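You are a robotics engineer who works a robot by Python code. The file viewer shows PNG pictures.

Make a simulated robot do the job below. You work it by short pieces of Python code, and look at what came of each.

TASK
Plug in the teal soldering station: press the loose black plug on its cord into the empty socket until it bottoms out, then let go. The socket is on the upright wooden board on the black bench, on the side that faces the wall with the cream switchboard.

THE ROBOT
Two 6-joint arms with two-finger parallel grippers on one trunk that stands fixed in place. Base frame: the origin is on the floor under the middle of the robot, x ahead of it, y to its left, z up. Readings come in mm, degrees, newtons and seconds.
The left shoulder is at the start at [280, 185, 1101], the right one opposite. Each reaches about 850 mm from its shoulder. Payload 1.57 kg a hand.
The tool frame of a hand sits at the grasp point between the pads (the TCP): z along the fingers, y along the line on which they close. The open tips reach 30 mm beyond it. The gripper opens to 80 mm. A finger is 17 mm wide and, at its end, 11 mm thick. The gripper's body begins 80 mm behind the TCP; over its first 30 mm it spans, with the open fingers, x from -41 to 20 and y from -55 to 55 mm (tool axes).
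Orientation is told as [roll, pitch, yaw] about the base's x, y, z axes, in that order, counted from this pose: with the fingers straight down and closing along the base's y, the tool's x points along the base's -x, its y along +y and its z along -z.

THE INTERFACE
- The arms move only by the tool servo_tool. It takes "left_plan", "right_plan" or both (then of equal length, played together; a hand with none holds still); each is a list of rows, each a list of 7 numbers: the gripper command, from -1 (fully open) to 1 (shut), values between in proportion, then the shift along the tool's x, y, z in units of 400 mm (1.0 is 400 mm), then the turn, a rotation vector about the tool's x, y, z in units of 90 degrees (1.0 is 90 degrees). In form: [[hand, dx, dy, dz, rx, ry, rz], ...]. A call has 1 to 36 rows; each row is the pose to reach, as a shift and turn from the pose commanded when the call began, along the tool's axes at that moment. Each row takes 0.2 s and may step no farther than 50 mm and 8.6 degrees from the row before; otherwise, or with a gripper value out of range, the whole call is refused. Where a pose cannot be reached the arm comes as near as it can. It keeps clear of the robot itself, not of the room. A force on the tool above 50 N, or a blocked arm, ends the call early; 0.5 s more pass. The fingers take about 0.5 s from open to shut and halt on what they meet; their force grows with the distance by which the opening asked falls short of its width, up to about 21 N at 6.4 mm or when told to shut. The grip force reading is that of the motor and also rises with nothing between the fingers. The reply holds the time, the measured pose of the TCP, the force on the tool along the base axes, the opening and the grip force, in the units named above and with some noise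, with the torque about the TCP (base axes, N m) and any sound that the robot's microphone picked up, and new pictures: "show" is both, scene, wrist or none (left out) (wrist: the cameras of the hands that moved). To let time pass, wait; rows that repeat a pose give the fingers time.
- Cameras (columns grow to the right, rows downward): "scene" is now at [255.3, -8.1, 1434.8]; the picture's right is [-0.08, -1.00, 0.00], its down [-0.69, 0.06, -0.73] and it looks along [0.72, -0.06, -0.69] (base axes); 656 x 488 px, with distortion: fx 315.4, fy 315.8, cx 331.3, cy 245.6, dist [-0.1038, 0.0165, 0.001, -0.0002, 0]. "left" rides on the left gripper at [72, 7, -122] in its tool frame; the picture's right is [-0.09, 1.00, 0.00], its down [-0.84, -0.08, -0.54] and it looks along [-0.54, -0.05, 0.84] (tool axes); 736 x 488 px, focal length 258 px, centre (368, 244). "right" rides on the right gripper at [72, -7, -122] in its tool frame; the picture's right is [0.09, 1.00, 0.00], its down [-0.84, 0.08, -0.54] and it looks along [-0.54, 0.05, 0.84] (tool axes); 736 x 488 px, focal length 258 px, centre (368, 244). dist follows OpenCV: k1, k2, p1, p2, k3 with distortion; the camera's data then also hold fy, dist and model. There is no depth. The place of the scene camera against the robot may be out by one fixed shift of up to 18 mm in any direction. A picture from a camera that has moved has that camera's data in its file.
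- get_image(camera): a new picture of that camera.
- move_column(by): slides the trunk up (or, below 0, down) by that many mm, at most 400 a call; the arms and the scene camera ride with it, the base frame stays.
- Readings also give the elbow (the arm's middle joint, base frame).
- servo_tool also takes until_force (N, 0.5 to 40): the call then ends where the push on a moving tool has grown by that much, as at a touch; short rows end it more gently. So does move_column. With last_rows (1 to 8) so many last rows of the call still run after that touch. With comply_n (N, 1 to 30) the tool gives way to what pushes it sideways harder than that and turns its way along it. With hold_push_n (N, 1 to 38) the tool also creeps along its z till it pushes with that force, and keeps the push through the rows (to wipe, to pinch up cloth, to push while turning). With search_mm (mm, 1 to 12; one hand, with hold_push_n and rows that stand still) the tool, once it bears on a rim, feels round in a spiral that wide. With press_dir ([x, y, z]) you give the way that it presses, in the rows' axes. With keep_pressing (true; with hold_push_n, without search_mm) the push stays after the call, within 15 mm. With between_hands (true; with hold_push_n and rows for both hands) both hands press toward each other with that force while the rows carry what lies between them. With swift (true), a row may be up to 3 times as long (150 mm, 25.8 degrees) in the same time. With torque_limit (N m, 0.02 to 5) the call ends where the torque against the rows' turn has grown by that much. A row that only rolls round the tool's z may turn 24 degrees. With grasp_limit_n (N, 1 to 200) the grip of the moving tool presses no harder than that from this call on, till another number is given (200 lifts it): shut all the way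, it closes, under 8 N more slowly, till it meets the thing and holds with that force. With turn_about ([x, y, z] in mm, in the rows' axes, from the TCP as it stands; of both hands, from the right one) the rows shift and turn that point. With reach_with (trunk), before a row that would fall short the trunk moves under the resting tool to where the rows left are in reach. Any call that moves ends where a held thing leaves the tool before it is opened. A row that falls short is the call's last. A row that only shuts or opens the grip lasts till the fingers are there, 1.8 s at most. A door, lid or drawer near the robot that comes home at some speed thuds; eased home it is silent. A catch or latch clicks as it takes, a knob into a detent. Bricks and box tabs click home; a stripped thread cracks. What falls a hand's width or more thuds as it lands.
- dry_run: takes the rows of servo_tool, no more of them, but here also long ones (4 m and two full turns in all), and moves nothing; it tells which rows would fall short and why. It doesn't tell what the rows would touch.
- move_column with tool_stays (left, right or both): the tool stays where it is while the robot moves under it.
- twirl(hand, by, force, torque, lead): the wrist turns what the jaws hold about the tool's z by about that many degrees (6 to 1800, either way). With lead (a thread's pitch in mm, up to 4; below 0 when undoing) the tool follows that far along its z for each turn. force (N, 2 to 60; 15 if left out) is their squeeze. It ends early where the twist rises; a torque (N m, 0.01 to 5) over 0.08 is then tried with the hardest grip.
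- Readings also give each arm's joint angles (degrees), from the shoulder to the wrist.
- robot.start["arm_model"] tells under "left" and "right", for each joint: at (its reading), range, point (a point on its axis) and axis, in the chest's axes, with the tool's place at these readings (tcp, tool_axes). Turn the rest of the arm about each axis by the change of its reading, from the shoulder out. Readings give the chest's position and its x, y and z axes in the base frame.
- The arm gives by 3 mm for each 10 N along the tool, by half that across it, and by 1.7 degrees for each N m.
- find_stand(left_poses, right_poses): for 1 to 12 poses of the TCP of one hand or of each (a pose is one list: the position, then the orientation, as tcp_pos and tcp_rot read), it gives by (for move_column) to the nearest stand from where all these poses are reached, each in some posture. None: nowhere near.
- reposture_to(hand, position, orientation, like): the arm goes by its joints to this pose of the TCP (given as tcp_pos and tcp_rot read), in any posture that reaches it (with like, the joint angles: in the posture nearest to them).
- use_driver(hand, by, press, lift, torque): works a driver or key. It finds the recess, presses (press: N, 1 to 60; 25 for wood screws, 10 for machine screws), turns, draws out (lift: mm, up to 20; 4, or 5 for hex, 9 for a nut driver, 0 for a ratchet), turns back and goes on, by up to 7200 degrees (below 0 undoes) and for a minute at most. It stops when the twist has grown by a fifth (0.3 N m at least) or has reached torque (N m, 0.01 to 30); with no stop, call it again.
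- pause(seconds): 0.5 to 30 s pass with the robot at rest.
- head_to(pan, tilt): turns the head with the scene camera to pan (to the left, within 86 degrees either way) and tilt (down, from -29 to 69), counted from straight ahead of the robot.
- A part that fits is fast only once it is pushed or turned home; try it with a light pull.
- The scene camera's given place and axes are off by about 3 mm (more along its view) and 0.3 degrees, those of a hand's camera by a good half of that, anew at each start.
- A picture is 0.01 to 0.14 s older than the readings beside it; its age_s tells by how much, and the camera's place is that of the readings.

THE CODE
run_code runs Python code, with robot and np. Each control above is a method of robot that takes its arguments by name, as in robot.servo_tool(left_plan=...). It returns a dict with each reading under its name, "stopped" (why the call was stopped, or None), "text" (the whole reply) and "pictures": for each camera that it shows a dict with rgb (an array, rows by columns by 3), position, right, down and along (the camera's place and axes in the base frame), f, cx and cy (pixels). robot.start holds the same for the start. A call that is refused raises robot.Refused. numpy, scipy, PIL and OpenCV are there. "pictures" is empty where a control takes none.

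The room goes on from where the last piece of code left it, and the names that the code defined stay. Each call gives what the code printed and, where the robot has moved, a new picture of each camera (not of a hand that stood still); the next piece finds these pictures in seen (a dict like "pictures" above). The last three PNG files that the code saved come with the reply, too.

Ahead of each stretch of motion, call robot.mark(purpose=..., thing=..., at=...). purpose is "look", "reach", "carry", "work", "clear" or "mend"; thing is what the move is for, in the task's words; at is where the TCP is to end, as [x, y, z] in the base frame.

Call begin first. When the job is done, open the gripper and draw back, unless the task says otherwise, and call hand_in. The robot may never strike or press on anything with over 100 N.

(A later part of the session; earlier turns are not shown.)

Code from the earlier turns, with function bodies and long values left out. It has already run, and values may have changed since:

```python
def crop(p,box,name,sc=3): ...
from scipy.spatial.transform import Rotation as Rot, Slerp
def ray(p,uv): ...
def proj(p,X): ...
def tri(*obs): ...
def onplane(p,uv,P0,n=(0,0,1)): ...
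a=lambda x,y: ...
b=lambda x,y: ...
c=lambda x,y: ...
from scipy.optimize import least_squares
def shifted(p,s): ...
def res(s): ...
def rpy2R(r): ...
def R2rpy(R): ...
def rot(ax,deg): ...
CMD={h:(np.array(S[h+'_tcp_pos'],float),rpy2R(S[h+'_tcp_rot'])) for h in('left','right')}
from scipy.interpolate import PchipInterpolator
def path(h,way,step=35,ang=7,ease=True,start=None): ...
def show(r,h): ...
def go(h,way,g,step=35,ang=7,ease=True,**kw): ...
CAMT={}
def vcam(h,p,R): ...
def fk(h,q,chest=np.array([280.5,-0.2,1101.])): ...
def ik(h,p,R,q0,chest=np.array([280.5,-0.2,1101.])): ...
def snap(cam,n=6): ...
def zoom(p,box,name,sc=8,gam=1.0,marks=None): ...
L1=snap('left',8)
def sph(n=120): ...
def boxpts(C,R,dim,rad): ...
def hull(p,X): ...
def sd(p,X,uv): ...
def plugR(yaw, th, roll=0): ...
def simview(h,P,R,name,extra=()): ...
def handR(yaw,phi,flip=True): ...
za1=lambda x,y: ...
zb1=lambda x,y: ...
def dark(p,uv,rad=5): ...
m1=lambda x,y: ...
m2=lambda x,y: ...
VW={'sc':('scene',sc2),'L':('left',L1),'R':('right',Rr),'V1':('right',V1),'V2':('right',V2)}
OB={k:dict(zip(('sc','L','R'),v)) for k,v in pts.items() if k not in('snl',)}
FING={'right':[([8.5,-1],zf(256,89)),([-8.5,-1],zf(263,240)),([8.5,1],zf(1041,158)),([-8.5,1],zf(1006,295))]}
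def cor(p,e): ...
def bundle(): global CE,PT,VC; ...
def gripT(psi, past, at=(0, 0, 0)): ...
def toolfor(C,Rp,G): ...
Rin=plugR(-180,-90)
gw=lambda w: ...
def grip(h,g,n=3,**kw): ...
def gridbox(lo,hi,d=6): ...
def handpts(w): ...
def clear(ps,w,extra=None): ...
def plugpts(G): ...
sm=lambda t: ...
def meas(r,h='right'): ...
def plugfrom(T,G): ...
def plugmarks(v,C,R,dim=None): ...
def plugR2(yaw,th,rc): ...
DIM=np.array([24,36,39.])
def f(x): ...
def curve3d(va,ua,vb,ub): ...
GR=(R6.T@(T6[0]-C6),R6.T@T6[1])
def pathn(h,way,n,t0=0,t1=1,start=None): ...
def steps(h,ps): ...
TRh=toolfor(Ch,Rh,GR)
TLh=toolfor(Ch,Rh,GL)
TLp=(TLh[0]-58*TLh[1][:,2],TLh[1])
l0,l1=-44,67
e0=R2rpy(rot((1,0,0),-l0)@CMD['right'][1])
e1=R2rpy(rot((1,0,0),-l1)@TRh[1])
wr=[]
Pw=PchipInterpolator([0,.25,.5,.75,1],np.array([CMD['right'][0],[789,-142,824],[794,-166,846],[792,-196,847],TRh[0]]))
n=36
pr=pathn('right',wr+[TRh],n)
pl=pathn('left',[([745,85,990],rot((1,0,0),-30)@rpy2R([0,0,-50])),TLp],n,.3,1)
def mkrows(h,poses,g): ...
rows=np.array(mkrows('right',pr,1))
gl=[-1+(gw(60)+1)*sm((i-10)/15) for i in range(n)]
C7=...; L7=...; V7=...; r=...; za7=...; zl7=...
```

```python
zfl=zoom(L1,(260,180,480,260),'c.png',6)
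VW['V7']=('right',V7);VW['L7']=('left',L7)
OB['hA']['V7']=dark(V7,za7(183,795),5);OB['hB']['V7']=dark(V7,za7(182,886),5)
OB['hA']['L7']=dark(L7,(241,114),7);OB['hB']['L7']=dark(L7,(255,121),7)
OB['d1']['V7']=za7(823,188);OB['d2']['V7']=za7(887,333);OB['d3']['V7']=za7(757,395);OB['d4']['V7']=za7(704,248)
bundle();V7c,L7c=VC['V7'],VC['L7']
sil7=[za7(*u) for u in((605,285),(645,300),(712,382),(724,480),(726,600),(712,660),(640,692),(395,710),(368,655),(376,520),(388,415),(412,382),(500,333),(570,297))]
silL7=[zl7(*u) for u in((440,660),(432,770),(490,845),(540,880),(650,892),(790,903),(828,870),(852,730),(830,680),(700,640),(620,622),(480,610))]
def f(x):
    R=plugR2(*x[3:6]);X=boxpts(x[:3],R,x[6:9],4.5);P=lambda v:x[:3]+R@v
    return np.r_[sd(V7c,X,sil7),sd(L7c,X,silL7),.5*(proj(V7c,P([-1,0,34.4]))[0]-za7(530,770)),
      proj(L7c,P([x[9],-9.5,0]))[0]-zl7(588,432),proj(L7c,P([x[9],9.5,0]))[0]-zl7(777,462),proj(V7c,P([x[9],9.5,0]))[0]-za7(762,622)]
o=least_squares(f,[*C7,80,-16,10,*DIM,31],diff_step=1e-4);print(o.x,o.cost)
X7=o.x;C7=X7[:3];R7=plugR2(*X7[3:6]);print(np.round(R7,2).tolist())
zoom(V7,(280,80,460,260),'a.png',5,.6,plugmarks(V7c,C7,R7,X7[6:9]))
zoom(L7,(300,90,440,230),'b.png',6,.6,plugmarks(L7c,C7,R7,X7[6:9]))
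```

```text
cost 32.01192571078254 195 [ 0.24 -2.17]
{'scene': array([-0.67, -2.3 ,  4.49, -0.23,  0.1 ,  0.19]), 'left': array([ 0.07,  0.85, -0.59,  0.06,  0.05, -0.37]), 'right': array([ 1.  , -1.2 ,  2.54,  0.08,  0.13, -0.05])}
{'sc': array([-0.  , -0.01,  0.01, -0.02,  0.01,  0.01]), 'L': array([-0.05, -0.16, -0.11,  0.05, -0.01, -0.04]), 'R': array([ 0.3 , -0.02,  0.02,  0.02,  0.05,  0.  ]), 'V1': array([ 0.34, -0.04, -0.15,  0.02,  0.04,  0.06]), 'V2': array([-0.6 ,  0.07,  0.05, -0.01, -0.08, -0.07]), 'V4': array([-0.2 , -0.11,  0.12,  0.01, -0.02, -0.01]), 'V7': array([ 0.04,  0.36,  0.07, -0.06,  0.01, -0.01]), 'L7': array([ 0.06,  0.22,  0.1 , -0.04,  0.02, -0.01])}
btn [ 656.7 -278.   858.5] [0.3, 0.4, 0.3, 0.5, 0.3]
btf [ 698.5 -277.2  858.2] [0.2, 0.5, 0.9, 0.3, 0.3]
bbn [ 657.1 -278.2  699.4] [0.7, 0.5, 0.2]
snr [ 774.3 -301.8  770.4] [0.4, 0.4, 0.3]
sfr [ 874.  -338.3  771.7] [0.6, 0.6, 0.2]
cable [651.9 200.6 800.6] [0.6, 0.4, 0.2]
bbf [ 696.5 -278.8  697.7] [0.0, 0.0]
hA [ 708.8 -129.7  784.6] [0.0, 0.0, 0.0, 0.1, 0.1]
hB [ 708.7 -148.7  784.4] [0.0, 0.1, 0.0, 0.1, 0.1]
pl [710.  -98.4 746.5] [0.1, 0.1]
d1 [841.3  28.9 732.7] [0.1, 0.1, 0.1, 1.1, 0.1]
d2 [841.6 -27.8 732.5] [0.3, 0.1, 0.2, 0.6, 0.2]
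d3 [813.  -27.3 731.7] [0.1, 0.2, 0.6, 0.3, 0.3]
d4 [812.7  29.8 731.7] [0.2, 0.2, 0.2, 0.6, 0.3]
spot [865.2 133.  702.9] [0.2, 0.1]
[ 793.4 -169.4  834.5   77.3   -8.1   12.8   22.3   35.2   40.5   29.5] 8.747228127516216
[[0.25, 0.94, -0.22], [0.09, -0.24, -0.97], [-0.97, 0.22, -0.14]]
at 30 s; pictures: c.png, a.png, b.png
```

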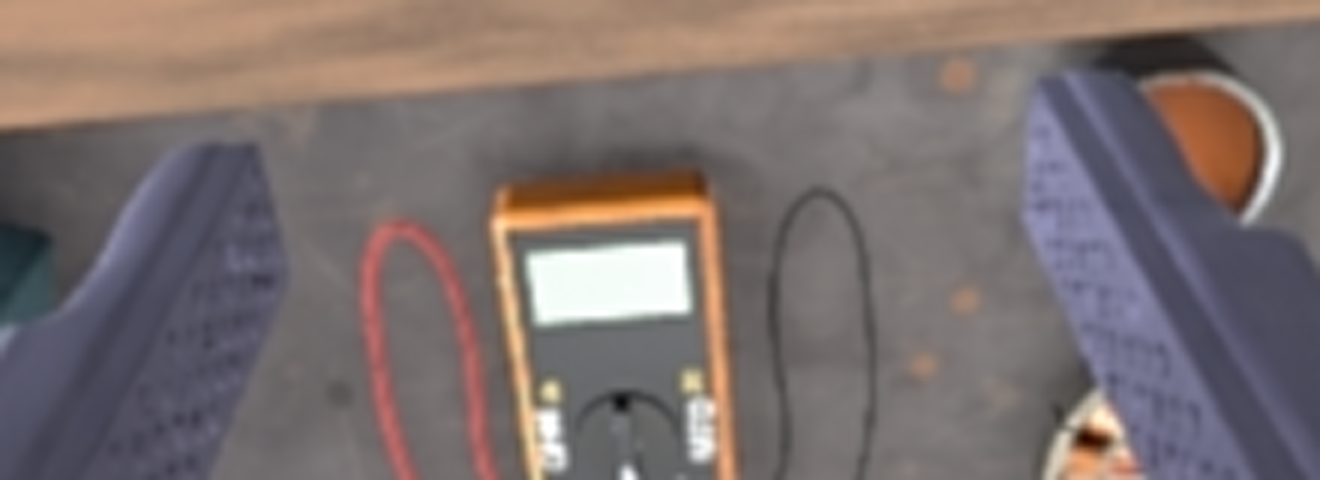

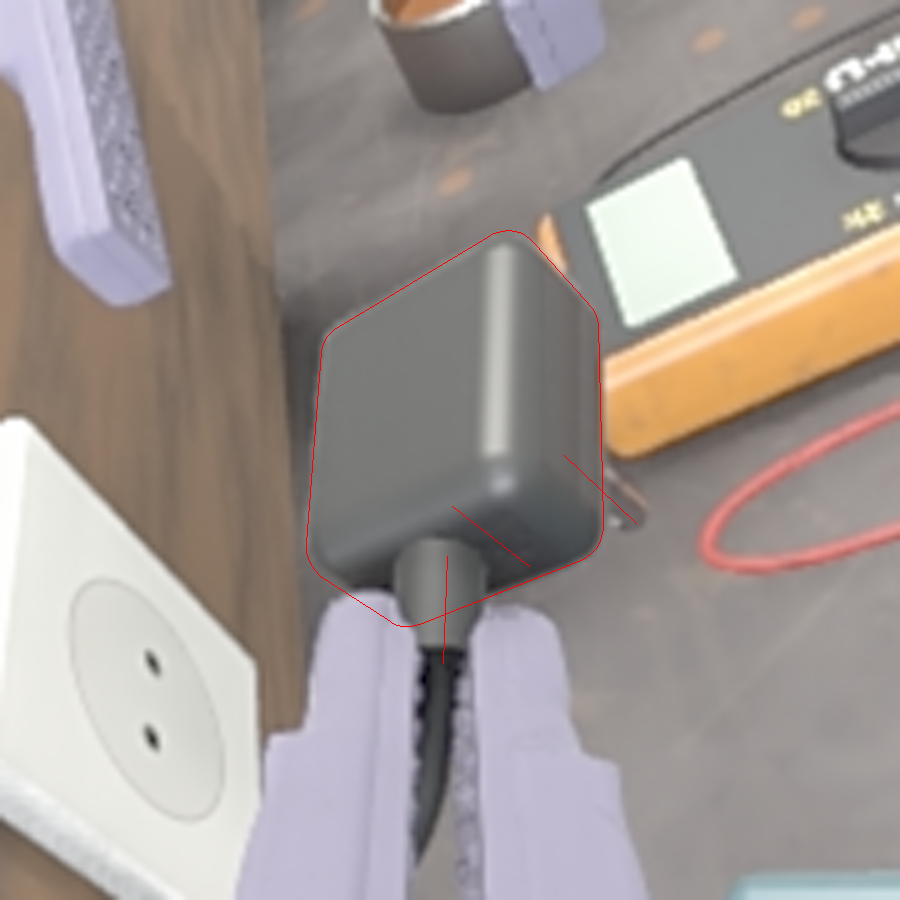

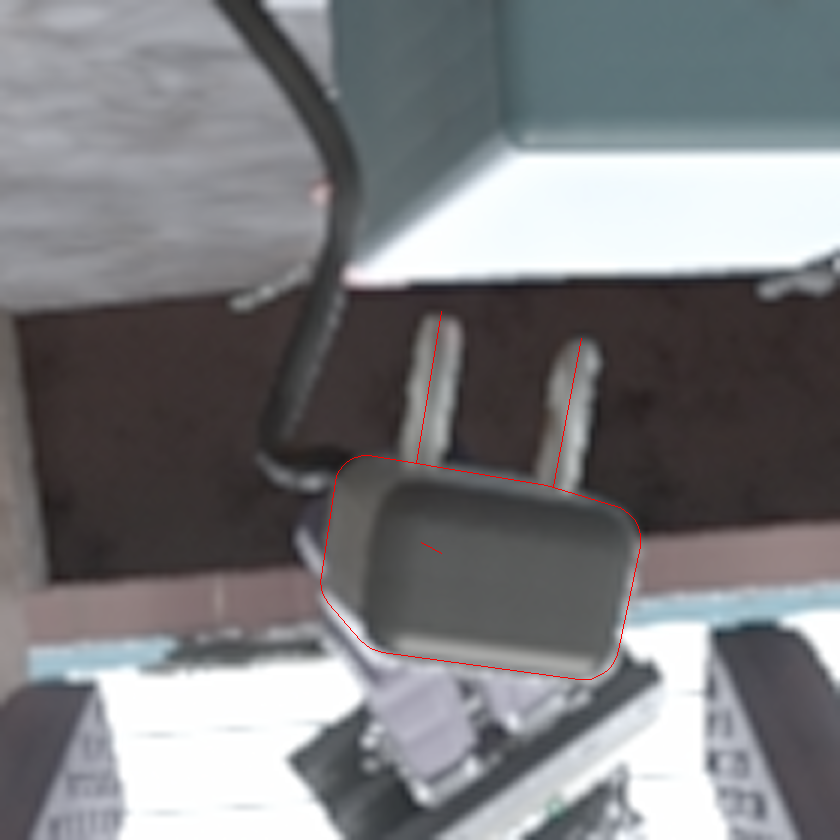

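```python
FING['left']=[([8.5,-1],zfl(259,143)),([-8.5,-1],zfl(290,285)),([8.5,1],zfl(1029,80)),([-8.5,1],zfl(1022,222))]
bundle();V7c,L7c=VC['V7'],VC['L7']
o=least_squares(f,X7,diff_step=1e-4);print(o.x,o.cost)
X7=o.x;C7=X7[:3];R7=plugR2(*X7[3:6]);DIM=X7[6:9]
GL=gripT(83,17,(-2.3,0,0))
TLh=toolfor(C7,R7,GL);mid=(TLh[0]-36*TLh[1][:,2],TLh[1])
pl=path('left',[mid,TLh],step=12,ang=5);print(len(pl),TLh[0],R2rpy(TLh[1]))
clear(pl,60)
from scipy.spatial import cKDTree
TR=meas(r);kd=cKDTree(TR[0]+handpts(5)['fing']@TR[1].T);kp=cKDTree(C7+gridbox(-DIM/2,DIM/2,2)@R7.T)
print([(kd.query(p+handpts(58)['fing']@R.T)[0].min().round(),kp.query(p+handpts(58)['fing']@R.T)[0].min().round()) for p,R in pl])
print(robot.dry_run(left_plan=mkrows('left',pl,gw(58)))['text'])
print(ik('left',*TLh,r['left_joint angles']))
```

```text
cost 36.1736485662032 203 [ 0.23 -1.86]
{'scene': array([-0.39, -2.32,  5.07, -0.24,  0.1 ,  0.24]), 'left': array([-1.52,  1.11, -0.41,  0.06,  0.12, -0.23]), 'right': array([ 1.01, -1.24,  2.61,  0.08,  0.12, -0.01])}
{'sc': array([-0.  , -0.01,  0.01, -0.02,  0.01,  0.02]), 'L': array([ 0.02, -0.18, -0.15,  0.06,  0.02, -0.06]), 'R': array([ 0.36, -0.04,  0.05,  0.03,  0.05,  0.01]), 'V1': array([ 0.29,  0.01, -0.09, -0.  ,  0.04,  0.07]), 'V2': array([-0.59,  0.17,  0.1 , -0.02, -0.08, -0.07]), 'V4': array([-0.08, -0.06,  0.04,  0.  , -0.01, -0.01]), 'V7': array([-0.06,  0.48, -0.01, -0.06,  0.  , -0.02]), 'L7': array([ 0.54,  0.02,  0.19, -0.02,  0.08,  0.03])}
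btn [ 656.4 -277.9  858.5] [0.3, 0.4, 0.3, 0.5, 0.3]
btf [ 698.2 -277.2  858.2] [0.2, 0.5, 0.9, 0.3, 0.3]
bbn [ 657.  -278.1  699.3] [0.7, 0.6, 0.2]
snr [ 774.  -301.8  770.3] [0.4, 0.4, 0.4]
sfr [ 873.6 -338.3  771.6] [0.6, 0.5, 0.1]
cable [652.  200.2 801. ] [0.6, 0.5, 0.3]
bbf [ 696.1 -278.8  697.6] [0.0, 0.0]
hA [ 708.6 -129.6  784.5] [0.0, 0.0, 0.0, 0.1, 0.0]
hB [ 708.5 -148.6  784.4] [0.0, 0.1, 0.0, 0.1, 0.1]
pl [709.9 -98.3 746.5] [0.2, 0.1]
d1 [841.3  28.6 732.9] [0.1, 0.1, 0.1, 1.1, 0.2]
d2 [841.5 -28.  732.7] [0.3, 0.1, 0.3, 0.6, 0.2]
d3 [813.  -27.5 731.9] [0.0, 0.2, 0.7, 0.3, 0.3]
d4 [812.7  29.5 731.9] [0.2, 0.2, 0.2, 0.6, 0.3]
spot [865.2 132.8 702.9] [0.2, 0.1]
[ 793.2 -169.5  834.6   77.3   -8.4   12.5   22.2   35.3   40.4   29.4] 8.158661154733064
9 [ 795.  -157.4  840.2] [  39.2  -70.2 -142.1]
{('fing', 'sock'): (36.9, 8), ('cam', 'meter'): (22.3, 8)}
[(np.float64(69.0), np.float64(28.0)), (np.float64(66.0), np.float64(24.0)), (np.float64(59.0), np.float64(18.0)), (np.float64(53.0), np.float64(13.0)), (np.float64(46.0), np.float64(11.0)), (np.float64(36.0), np.float64(10.0)), (np.float64(26.0), np.float64(10.0)), (np.float64(20.0), np.float64(11.0)), (np.float64(18.0), np.float64(11.0))]
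every row is in reach
(array([ -13.1,   90.3,    0. ,   40.8,   79.6,   78.6, -142.6]), np.float64(3.637978807091713e-12))
at 30 s; pictures: scene
```

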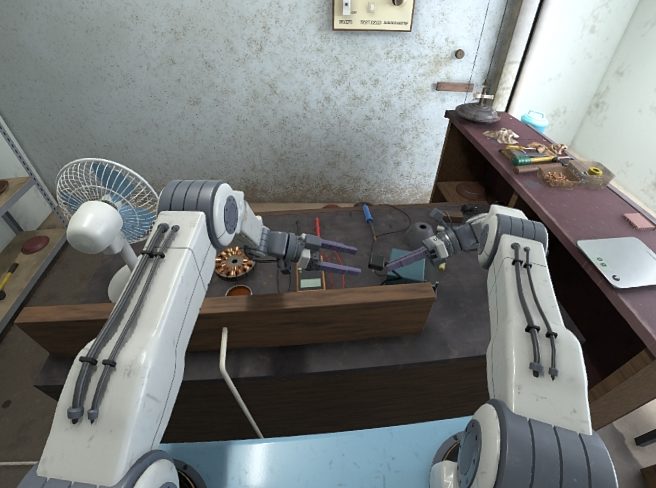

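```python
robot.mark(purpose='reach',thing='loose black plug',at=TLh[0].tolist())
r=go('left',[mid,TLh],gw(58),step=12,ang=5)
TL=meas(r,'left');print('err in tool',TL[1].T@(TLh[0]-TL[0]))
V8=snap('right',6);V8c=cor(V8,CE['right']);L8=snap('left',6);L8c=cor(L8,CE['left'])
zoom(V8,(280,60,460,240),'a.png',5,.6,plugmarks(V8c,*plugfrom(TL,GL),DIM))
zoom(L8,(290,150,450,290),'b.png',6,.6,plugmarks(L8c,*plugfrom(TL,GL),DIM))
```

```text
stopped None t 32.1
  tcp_pos [795.4, -157.1, 841.3]
  tcp_rot [38.8, -70.4, -141.6]
  contact_force [0.2, -0.2, -0.3]
  wrist_torque [0.0, -0.02, -0.03]
  width 58.2
  grasp_force 0.1
  joint angles [-13.1, 90.5, 0.0, 40.3, 79.5, 78.8, -142.1]
  chest [280.6, -0.3, 1101.0]
err in tool [ 0.8 -0.5  0.7]
at 32 s; pictures: scene, left, a.png, b.png
```

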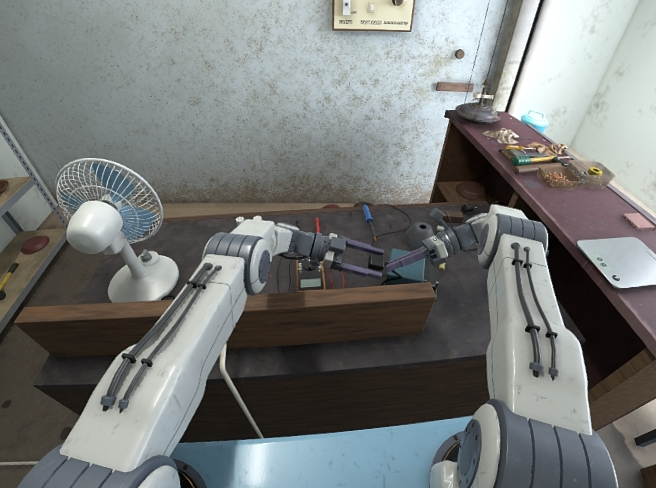

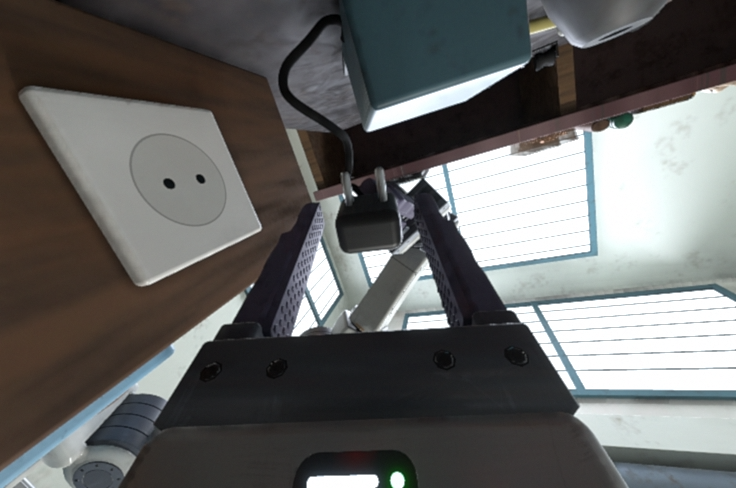

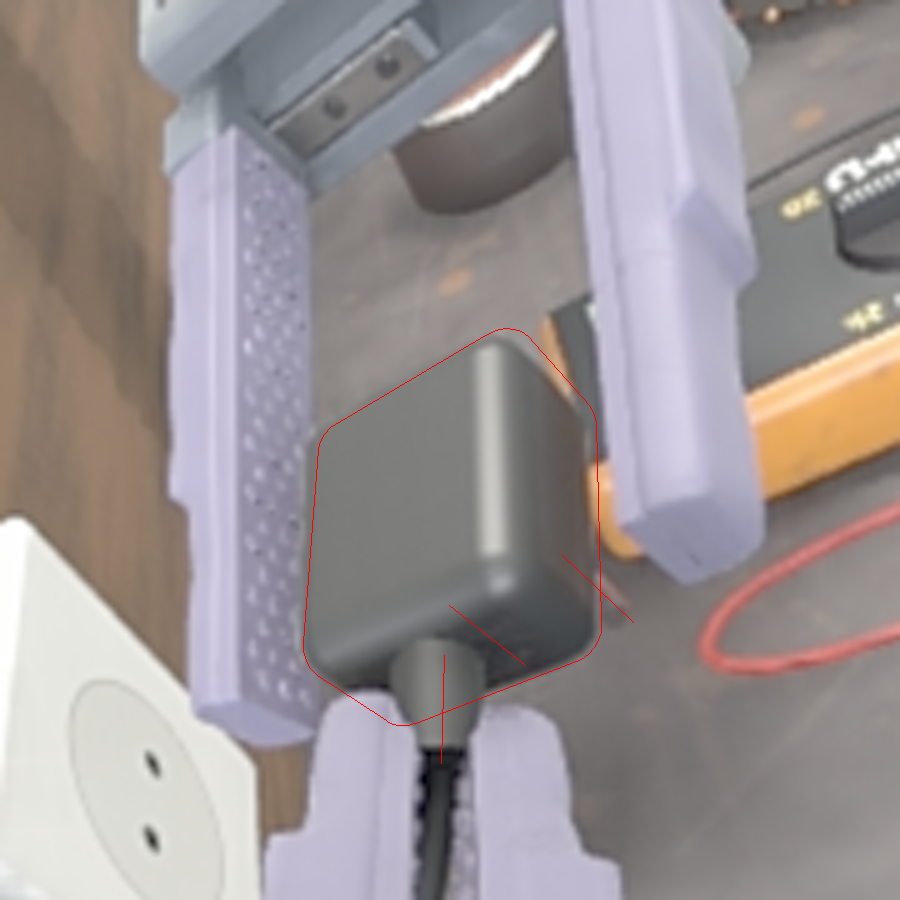

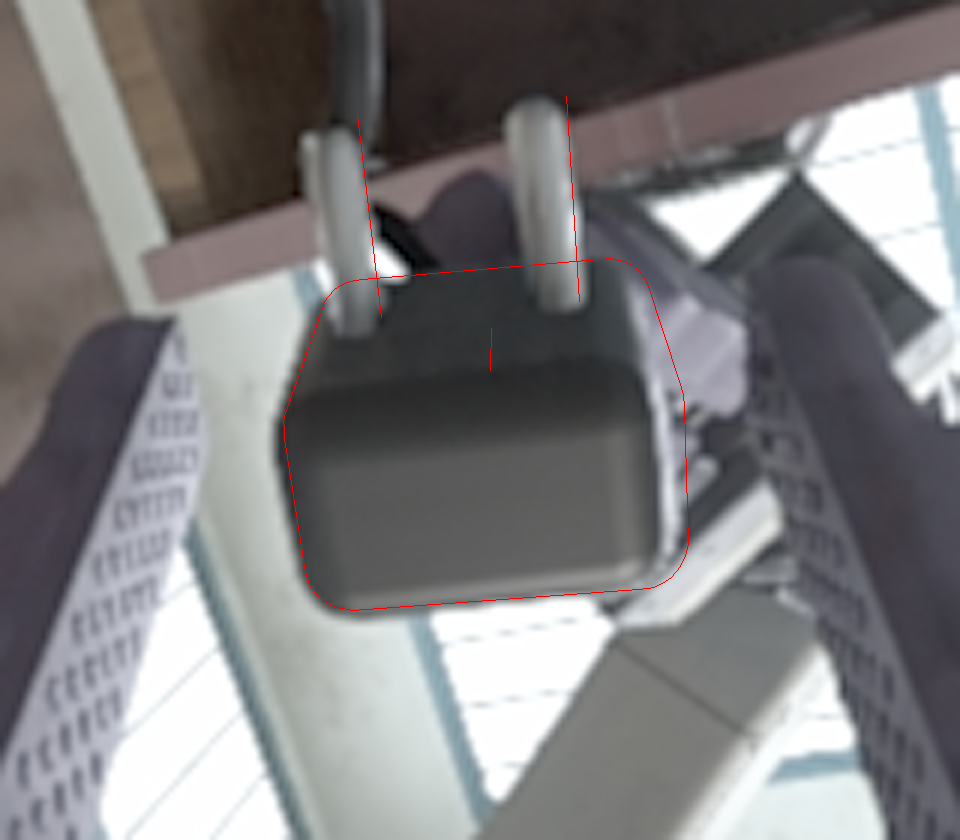

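```python
r=grip('left',1)
show(r,'right')
TL=meas(r,'left')
V9=snap('right',8);V9c=cor(V9,CE['right']);L9=snap('left',8);L9c=cor(L9,CE['left'])
za9=zoom(V9,(310,100,440,230),'a.png',8,.6,plugmarks(V9c,*plugfrom(TL,GL),DIM))
zl9=zoom(L9,(310,150,430,270),'b.png',9,.6,plugmarks(L9c,*plugfrom(TL,GL),DIM))
```

```text
stopped None t 33.0
  tcp_pos [795.6, -156.9, 840.9]
  tcp_rot [38.9, -70.5, -141.6]
  contact_force [2.0, -0.2, 0.1]
  wrist_torque [-0.07, -0.01, 0.06]
  width 35.7
  grasp_force 20.2
  joint angles [-13.0, 90.4, 0.0, 40.6, 79.8, 78.7, -142.3]
  chest [280.6, -0.3, 1101.0]
stopped None t 33.0
  tcp_pos [784.7, -224.4, 837.2]
  tcp_rot [-52.3, 50.8, -144.8]
  contact_force [0.1, 0.6, -2.8]
  wrist_torque [-0.11, -0.08, -0.02]
  width 5.3
  grasp_force 21.8
  joint angles [25.3, 86.6, 0.0, 43.4, 53.5, 95.7, 74.9]
  chest [280.6, -0.3, 1101.0]
at 33 s; pictures: scene, left, a.png, b.png
```

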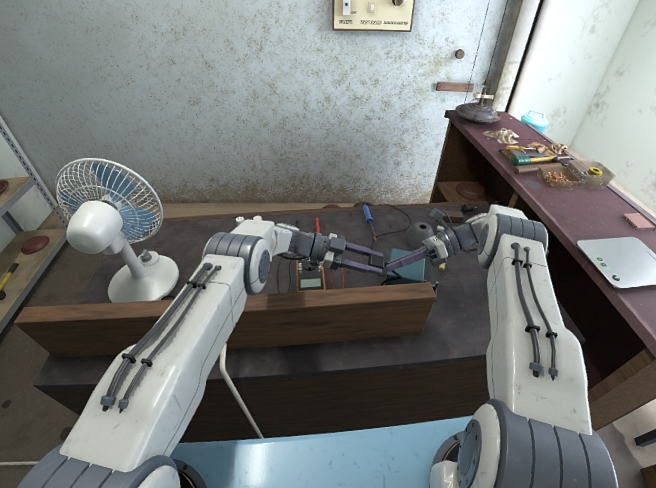

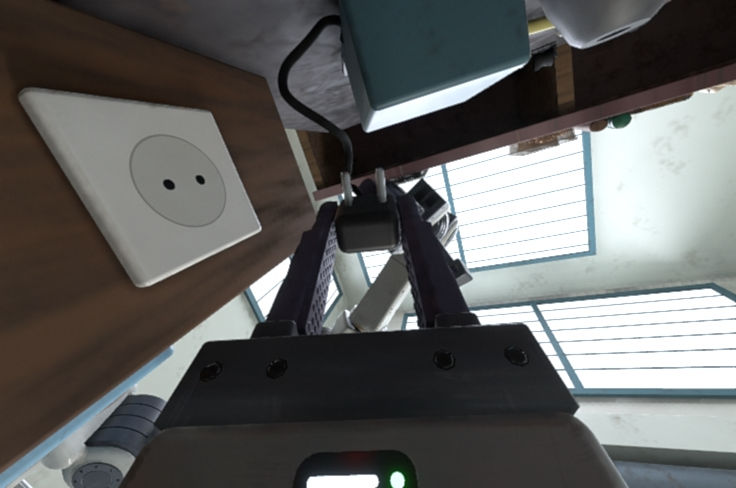

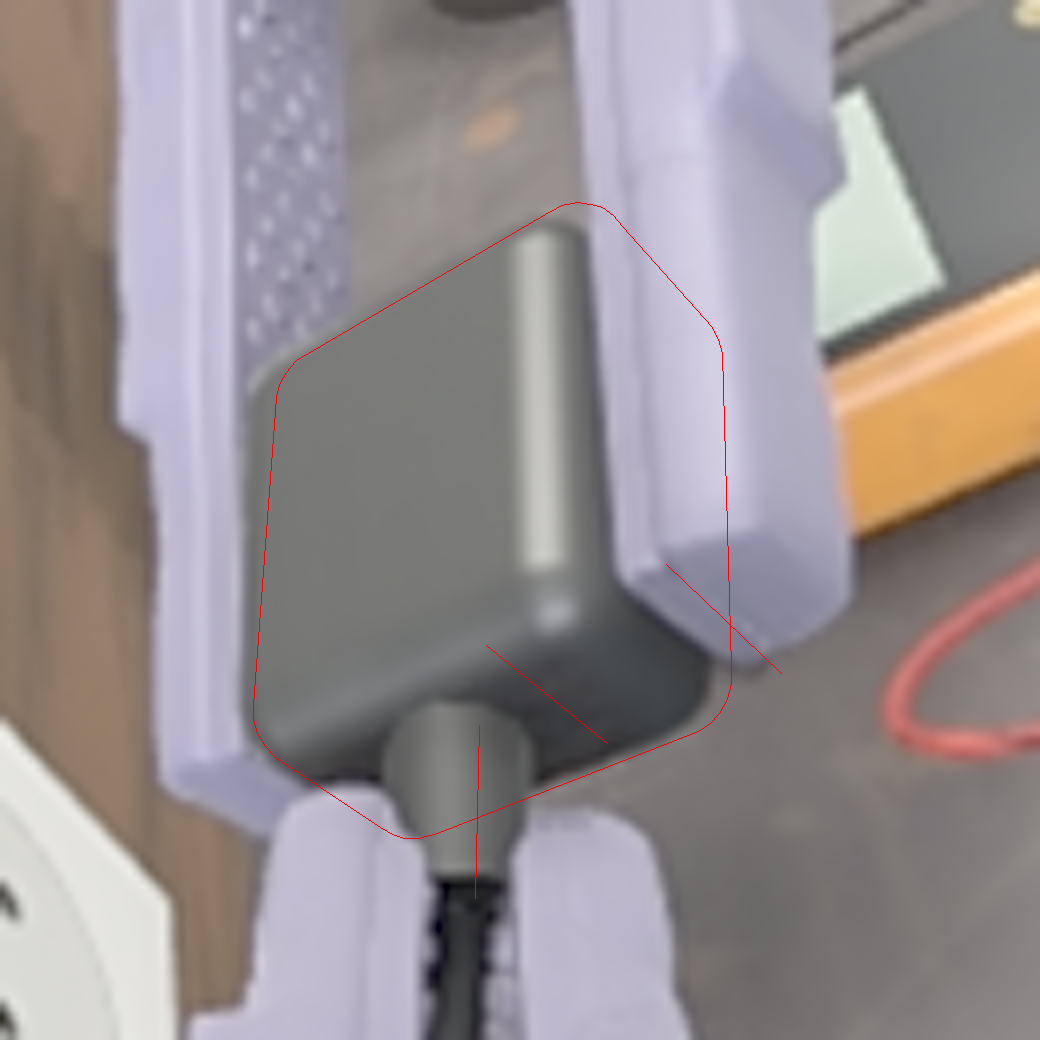

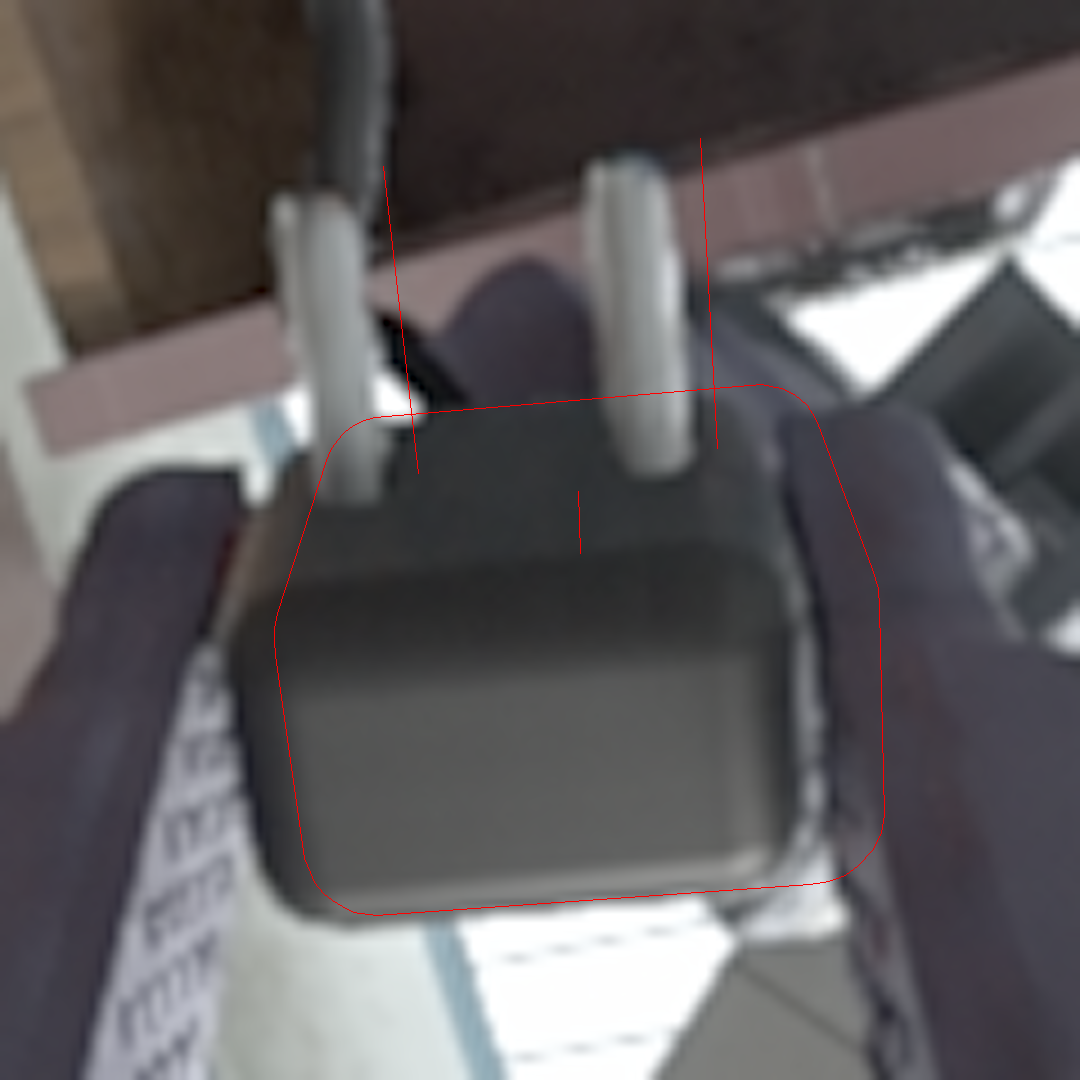

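```python
np.set_printoptions(precision=2,suppress=True)
print(CAMT['left'],CAMT['right'])
for h,p in(('left',L9),('right',V9)):
    T=meas(r,h);print(h,T[1].T@(p['position']-T[0]),[np.round(T[1].T@p[k],4).tolist() for k in('right','down','along')])
g=robot.get_image(camera='left');print(g.keys());print(g['text'])
print([robot.get_image(camera='left')['pictures']['left']['position'] for i in range(3)])
for h in('left','right'):
    P,R,_=fk(h,r[h+'_joint angles']);print(P,R2rpy(R),r[h+'_tcp_pos'],r[h+'_tcp_rot'])
```

```text
{'position': array([  71.19,    8.4 , -121.22]), 'right': array([-0.09,  1.  , -0.  ]), 'down': array([-0.84, -0.08, -0.54]), 'along': array([-0.54, -0.05,  0.84])} {'position': array([  71.3,   -7.4, -122.3]), 'right': array([0.09, 1.  , 0.  ]), 'down': array([-0.84,  0.08, -0.54]), 'along': array([-0.54,  0.05,  0.84])}
left [  73.21    4.49 -121.13] [[-0.0937, 0.9956, 0.0013], [-0.8361, -0.0781, -0.5429], [-0.5404, -0.0519, 0.8397]]
right [  72.33   -7.08 -121.87] [[0.0916, 0.9957, 0.0013], [-0.8357, 0.0775, -0.5436], [-0.5414, 0.0486, 0.8394]]
dict_keys(['stopped', 'text', 'taken', 'pictures'])
taken
[array([841.4, -28. , 804.3]), array([841.4, -28. , 804.3]), array([841.4, -28. , 804.3])]
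[ 795.89 -157.03  840.47] [  39.01  -70.48 -141.67] [795.6, -156.9, 840.9] [38.9, -70.5, -141.6]
[ 785.35 -224.85  837.39] [ -52.12   50.61 -144.57] [784.7, -224.4, 837.2] [-52.3, 50.8, -144.8]
at 33 s; pictures: none, as the robot has not moved
```

```python
print(proj(L9c,PT['hA']),dark(L9,(169,184),9),proj(L9c,PT['hB']),dark(L9,(200,180),9))
print('L8',meas.__name__,L8['position'],L9['position'])
# nominal mounts; tool pose taken from the camera's pose
for h,sg in(('left',1),('right',-1)): CAMT[h]['position']=np.array([72,7*sg,-122.])
def toolcam(h,p):
    A=np.array([CAMT[h][k] for k in('right','down','along')]).T;B=np.array([p[k] for k in('right','down','along')]).T
    U,_,Vt=np.linalg.svd(B@A.T);R=U@Vt;return p['position']-R@CAMT[h]['position'],R
VW['L9']=('left',L9);OB['hA']['L9']=dark(L9,(169,184),9);OB['hB']['L9']=dark(L9,(200,180),9)
bundle();L9c=VC['L9'];V9c=cor(V9,CE['right'])
TLc=toolcam('left',L9);print(TLc[0],R2rpy(TLc[1]),CMD['left'][0],R2rpy(CMD['left'][1]))
sil9=[za9(*u) for u in((545,220),(440,277),(300,357),(255,390),(245,560),(243,730),(280,775),(712,690),(680,735),(560,778))]
silL9=[zl9(*u) for u in((228,650),(242,780),(265,880),(340,925),(550,912),(740,892),(810,850))]
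def f9(x):
    C,R=plugfrom(TLc,gripT(x[0],x[1],(x[2],x[3],0)));X=boxpts(C,R,x[4:7],4.5);P=lambda v:C+R@v
    v=shifted(V9c,x[8:11])
    return np.r_[sd(v,X,sil9),sd(L9c,X,silL9),
     proj(L9c,P([x[7]-1.5,-9.5,0]))[0]-zl9(316,232),proj(L9c,P([x[7]-1.5,9.5,0]))[0]-zl9(630,198),
     proj(L9c,P([x[4]/2,-9.5,-2]))[0]-zl9(348,507),proj(L9c,P([x[4]/2,9.5,-2]))[0]-zl9(655,478),x[8:11]/1,(x[4:7]-[22.2,35.5,40.3])/.5,(x[7]-x[4]/2-19)/.7,(x[0]-83)/4]
o=least_squares(f9,[83,17,-2.3,.1,*DIM,30,.1,.1,.1],diff_step=1e-3);print(o.x,o.cost)
GLm=gripT(o.x[0],o.x[1],(o.x[2],o.x[3],0));XG=o.x
zoom(V9,(310,100,440,230),'a.png',6,.6,plugmarks(V9c,*plugfrom(TLc,GLm),o.x[4:7]))
zoom(L9,(310,150,430,270),'b.png',7,.6,plugmarks(L9c,*plugfrom(TLc,GLm),o.x[4:7]))
```

```text
[[172.38 184.29]] (np.float64(168.56728212934098), np.float64(184.09183252186787)) [[203.24 179.13]] (np.float64(199.88102122088264), np.float64(179.24264127122672))
L8 meas [843.6 -27.8 805.1] [841.4 -28.  804.3]
cost 33.891430253132455 213 [ 0.6  -0.74]
{'scene': array([-0.73, -2.57,  4.65, -0.25,  0.11,  0.21]), 'left': array([ 0.08,  1.07, -0.41,  0.09,  0.04, -0.32]), 'right': array([ 0.63, -1.06,  2.52,  0.1 ,  0.15, -0.02])}
{'sc': array([-0.  , -0.01,  0.01, -0.02,  0.01,  0.01]), 'L': array([-0.05, -0.13, -0.16,  0.04, -0.01, -0.05]), 'R': array([ 0.4 , -0.02,  0.03,  0.02,  0.07,  0.  ]), 'V1': array([ 0.35, -0.02, -0.15,  0.01,  0.04,  0.07]), 'V2': array([-0.49,  0.02,  0.06, -0.  , -0.07, -0.07]), 'V4': array([ 0.03, -0.07,  0.05,  0.01,  0.  , -0.  ]), 'V7': array([ 0.16,  0.29,  0.13, -0.06,  0.03, -0.01]), 'L7': array([-0.09,  0.12, -0.03, -0.02, -0.  , -0.01]), 'L9': array([ 0.35, -0.03,  0.15,  0.01,  0.05,  0.01])}
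btn [ 656.64 -277.83  858.58] [0.3, 0.4, 0.4, 0.5, 0.3]
btf [ 698.44 -277.06  858.31] [0.2, 0.4, 1.0, 0.3, 0.3]
bbn [ 657.07 -278.04  699.44] [0.7, 0.5, 0.2]
snr [ 774.23 -301.7   770.34] [0.4, 0.4, 0.3]
sfr [ 873.9  -338.22  771.69] [0.6, 0.6, 0.1]
cable [651.86 200.51 801.16] [0.6, 0.5, 0.2]
bbf [ 696.42 -278.77  697.68] [0.0, 0.0]
hA [ 708.73 -129.5   784.48] [0.0, 0.0, 0.0, 0.1, 0.1, 0.1]
hB [ 708.64 -148.52  784.38] [0.1, 0.1, 0.0, 0.0, 0.1, 0.1]
pl [709.95 -98.18 746.39] [0.2, 0.1]
d1 [841.4   28.92 732.78] [0.1, 0.1, 0.1, 1.1, 0.1]
d2 [841.65 -27.69 732.57] [0.3, 0.1, 0.3, 0.6, 0.2]
d3 [813.1  -27.2  731.75] [0.0, 0.2, 0.7, 0.3, 0.3]
d4 [812.78  29.86 731.79] [0.2, 0.2, 0.2, 0.6, 0.2]
spot [865.27 133.04 702.84] [0.2, 0.1]
[ 792.92 -156.64  839.22] [  39.14  -70.55 -142.03] [ 795.02 -157.44  840.23] [  39.23  -70.18 -142.09]
[85.54 16.18 -0.4  -0.87 21.96 34.88 39.85 29.69 -0.32 -0.62 -0.15] 6.5502571658183735
at 33 s; pictures: a.png, b.png
```

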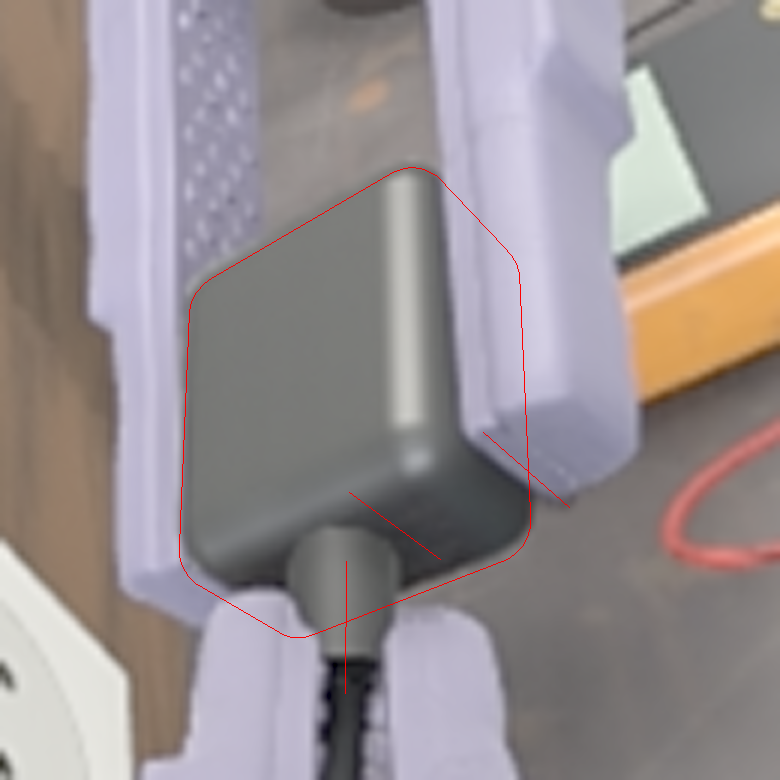

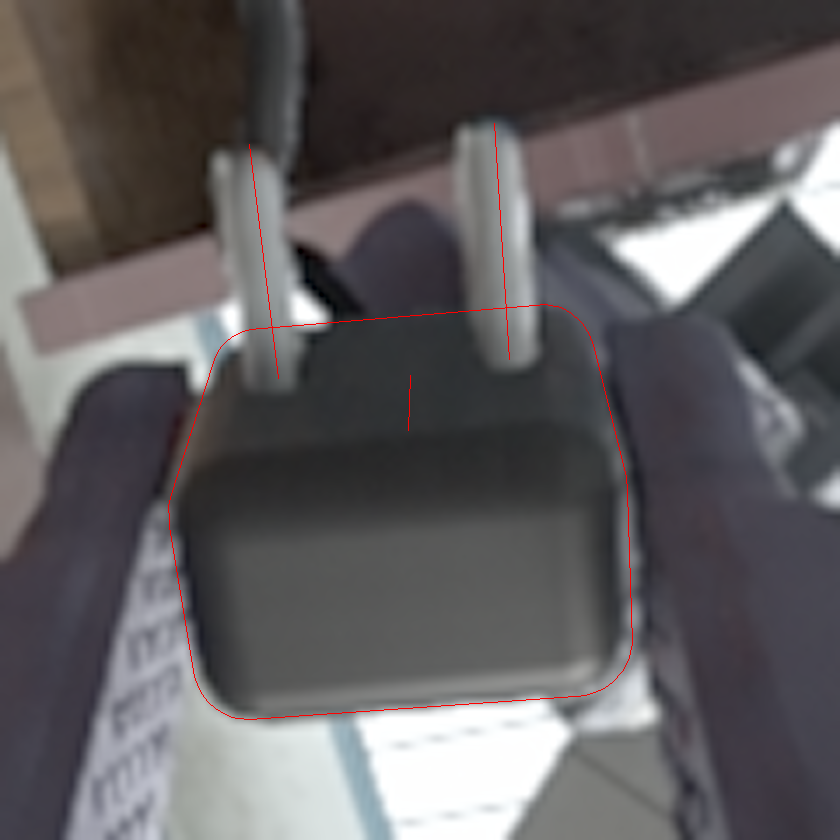

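```python
SOCK=(PT['hA']+PT['hB'])/2;DIM=XG[4:7]
GLm=gripT(85,XG[1],(XG[2],-0.4,0))
TRv=(np.array([768,-262,846.]),rot((1,0,0),69)@rpy2R([0,0,-90]))
TRb=(CMD['right'][0]-24*CMD['right'][1][:,2],CMD['right'][1])
pr=path('right',[TRb,TRv],step=12,ang=7);clear(pr,40)
Tpre=toolfor(SOCK+[30+8,0,0],Rin,GLm)
w1=(np.array([790,-146,845.]),rot((0,1,0),6)@rot((1,0,0),-34)@rpy2R([0,0,-66]))
w2=(np.array([776,-140,818.]),rot((0,1,0),4)@rot((1,0,0),-4)@rpy2R([0,0,-14]))
pl=path('left',[w1,w2,Tpre],step=12,ang=7);print(len(pr),len(pl),Tpre[0],R2rpy(Tpre[1]));clear(pl,36,plugpts(GLm))
kd=cKDTree(np.vstack([TRv[0]+Q@TRv[1].T for Q in handpts(40).values()]))
print([round(kd.query(p+np.vstack(list(handpts(36).values())+[plugpts(GLm)])@R.T)[0].min()) for p,R in pl])
print([round(np.linalg.norm((lambda C,R:C+R@[8.4,-17,51.5])(*plugfrom(T,GLm))-[778,-232,706])) for T in pl])
PR=[CMD['right']]*2+pr;PL=[CMD['left']]*6+pl;PR+=[PR[-1]]*(len(PL)-len(PR));print(len(PL))
print(robot.dry_run(right_plan=mkrows('right',PR,gw(36)),left_plan=mkrows('left',PL,1))['text'])
print(proj(vcam('right',*TRv),SOCK),vcam('right',*TRv)['position'])
```

```text
{('fing', 'stat'): (34.5, 0), ('body', 'board'): (38.3, 0), ('fing', 'board'): (36.5, 8)}
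9 23 [ 748.29 -139.41  798.2 ] [0. 5. 0.]
{('cam', 'meter'): (26.0, 0), ('cam', 'board'): (39.9, 8), ('plug', 'sock'): (5.7, 22), ('plug', 'board'): (17.2, 22), ('fing', 'sock'): (27.2, 22), ('fing', 'board'): (38.7, 22)}
[27, 28, 31, 35, 39, 42, 46, 50, 51, 53, 54, 55, 56, 57, 59, 60, 61, 61, 61, 61, 54, 50, 48]
[111, 110, 108, 106, 105, 103, 102, 101, 100, 100, 100, 98, 96, 94, 92, 90, 89, 88, 88, 87, 87, 89, 90]
29
every row is in reach
[[308.86 171.61]] [ 761.   -350.09  956.94]
at 33 s; pictures: scene
```

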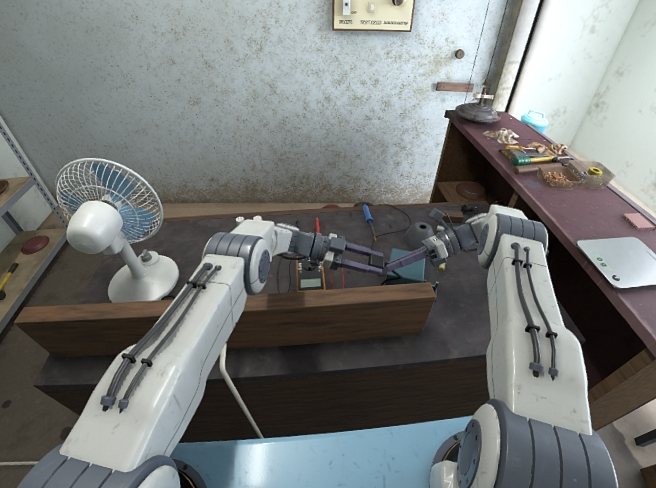

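```python
Tpre=toolfor(SOCK+[30+10,0,0],Rin,GLm)
pl=path('left',[w1,w2,Tpre],step=12,ang=7)
PR=[CMD['right']]*2+pr;PL=[CMD['left']]*6+pl;PR+=[PR[-1]]*(len(PL)-len(PR))
gr=[gw(22)]*5+[gw(40)]*(len(PL)-5)
robot.mark(purpose='carry',thing='loose black plug',at=Tpre[0].tolist())
r=robot.servo_tool(right_plan=mkrows('right',PR,gr),left_plan=mkrows('left',PL,1))
show(r,'right');show(r,'left')
for h,pp in(('right',PR),('left',PL)): CMD[h]=pp[-1] if not r['stopped'] else meas(r,h)
VA=snap('right',10);VAc=cor(VA,CE['right']);LA=snap('left',8);LAc=cor(LA,CE['left'])
TLc=toolcam('left',LA);CA,RA=plugfrom(TLc,GLm);print(TLc[0],R2rpy(TLc[1]),CMD['left'][0],'tip-sock',CA+RA@[30,0,0]-SOCK)
zaA=zoom(VA,(280,125,390,225),'a.png',10,.7,plugmarks(VAc,CA,RA,DIM)+[proj(VAc,PT[k]) for k in('hA','hB')])
zlA=zoom(LA,(310,150,430,270),'b.png',7,.6,plugmarks(LAc,CA,RA,DIM))
```

```text
stopped None t 39.6
  tcp_pos [769.1, -262.7, 843.5]
  tcp_rot [0.2, 69.1, -89.9]
  contact_force [-0.7, 0.8, -0.4]
  wrist_torque [0.02, 0.0, -0.04]
  width 40.5
  grasp_force 0.1
  joint angles [30.6, 84.1, 0.0, 49.3, 54.1, 95.7, 38.9]
  chest [280.6, -0.3, 1101.0]
stopped None t 39.6
  tcp_pos [750.8, -138.7, 798.8]
  tcp_rot [0.2, 5.0, 0.0]
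  contact_force [0.7, 0.6, 0.0]
  wrist_torque [0.06, -0.06, 0.05]
  width 35.5
  grasp_force 21.3
  joint angles [-33.5, 74.5, 0.0, 49.3, 3.1, 60.7, 31.9]
  chest [280.6, -0.3, 1101.0]
[ 750.72 -138.12  797.09] [0.04 5.09 0.19] [ 750.29 -139.41  798.2 ] tip-sock [10.41  1.2  -1.06]
at 40 s; pictures: scene, right, left, a.png, b.png
```

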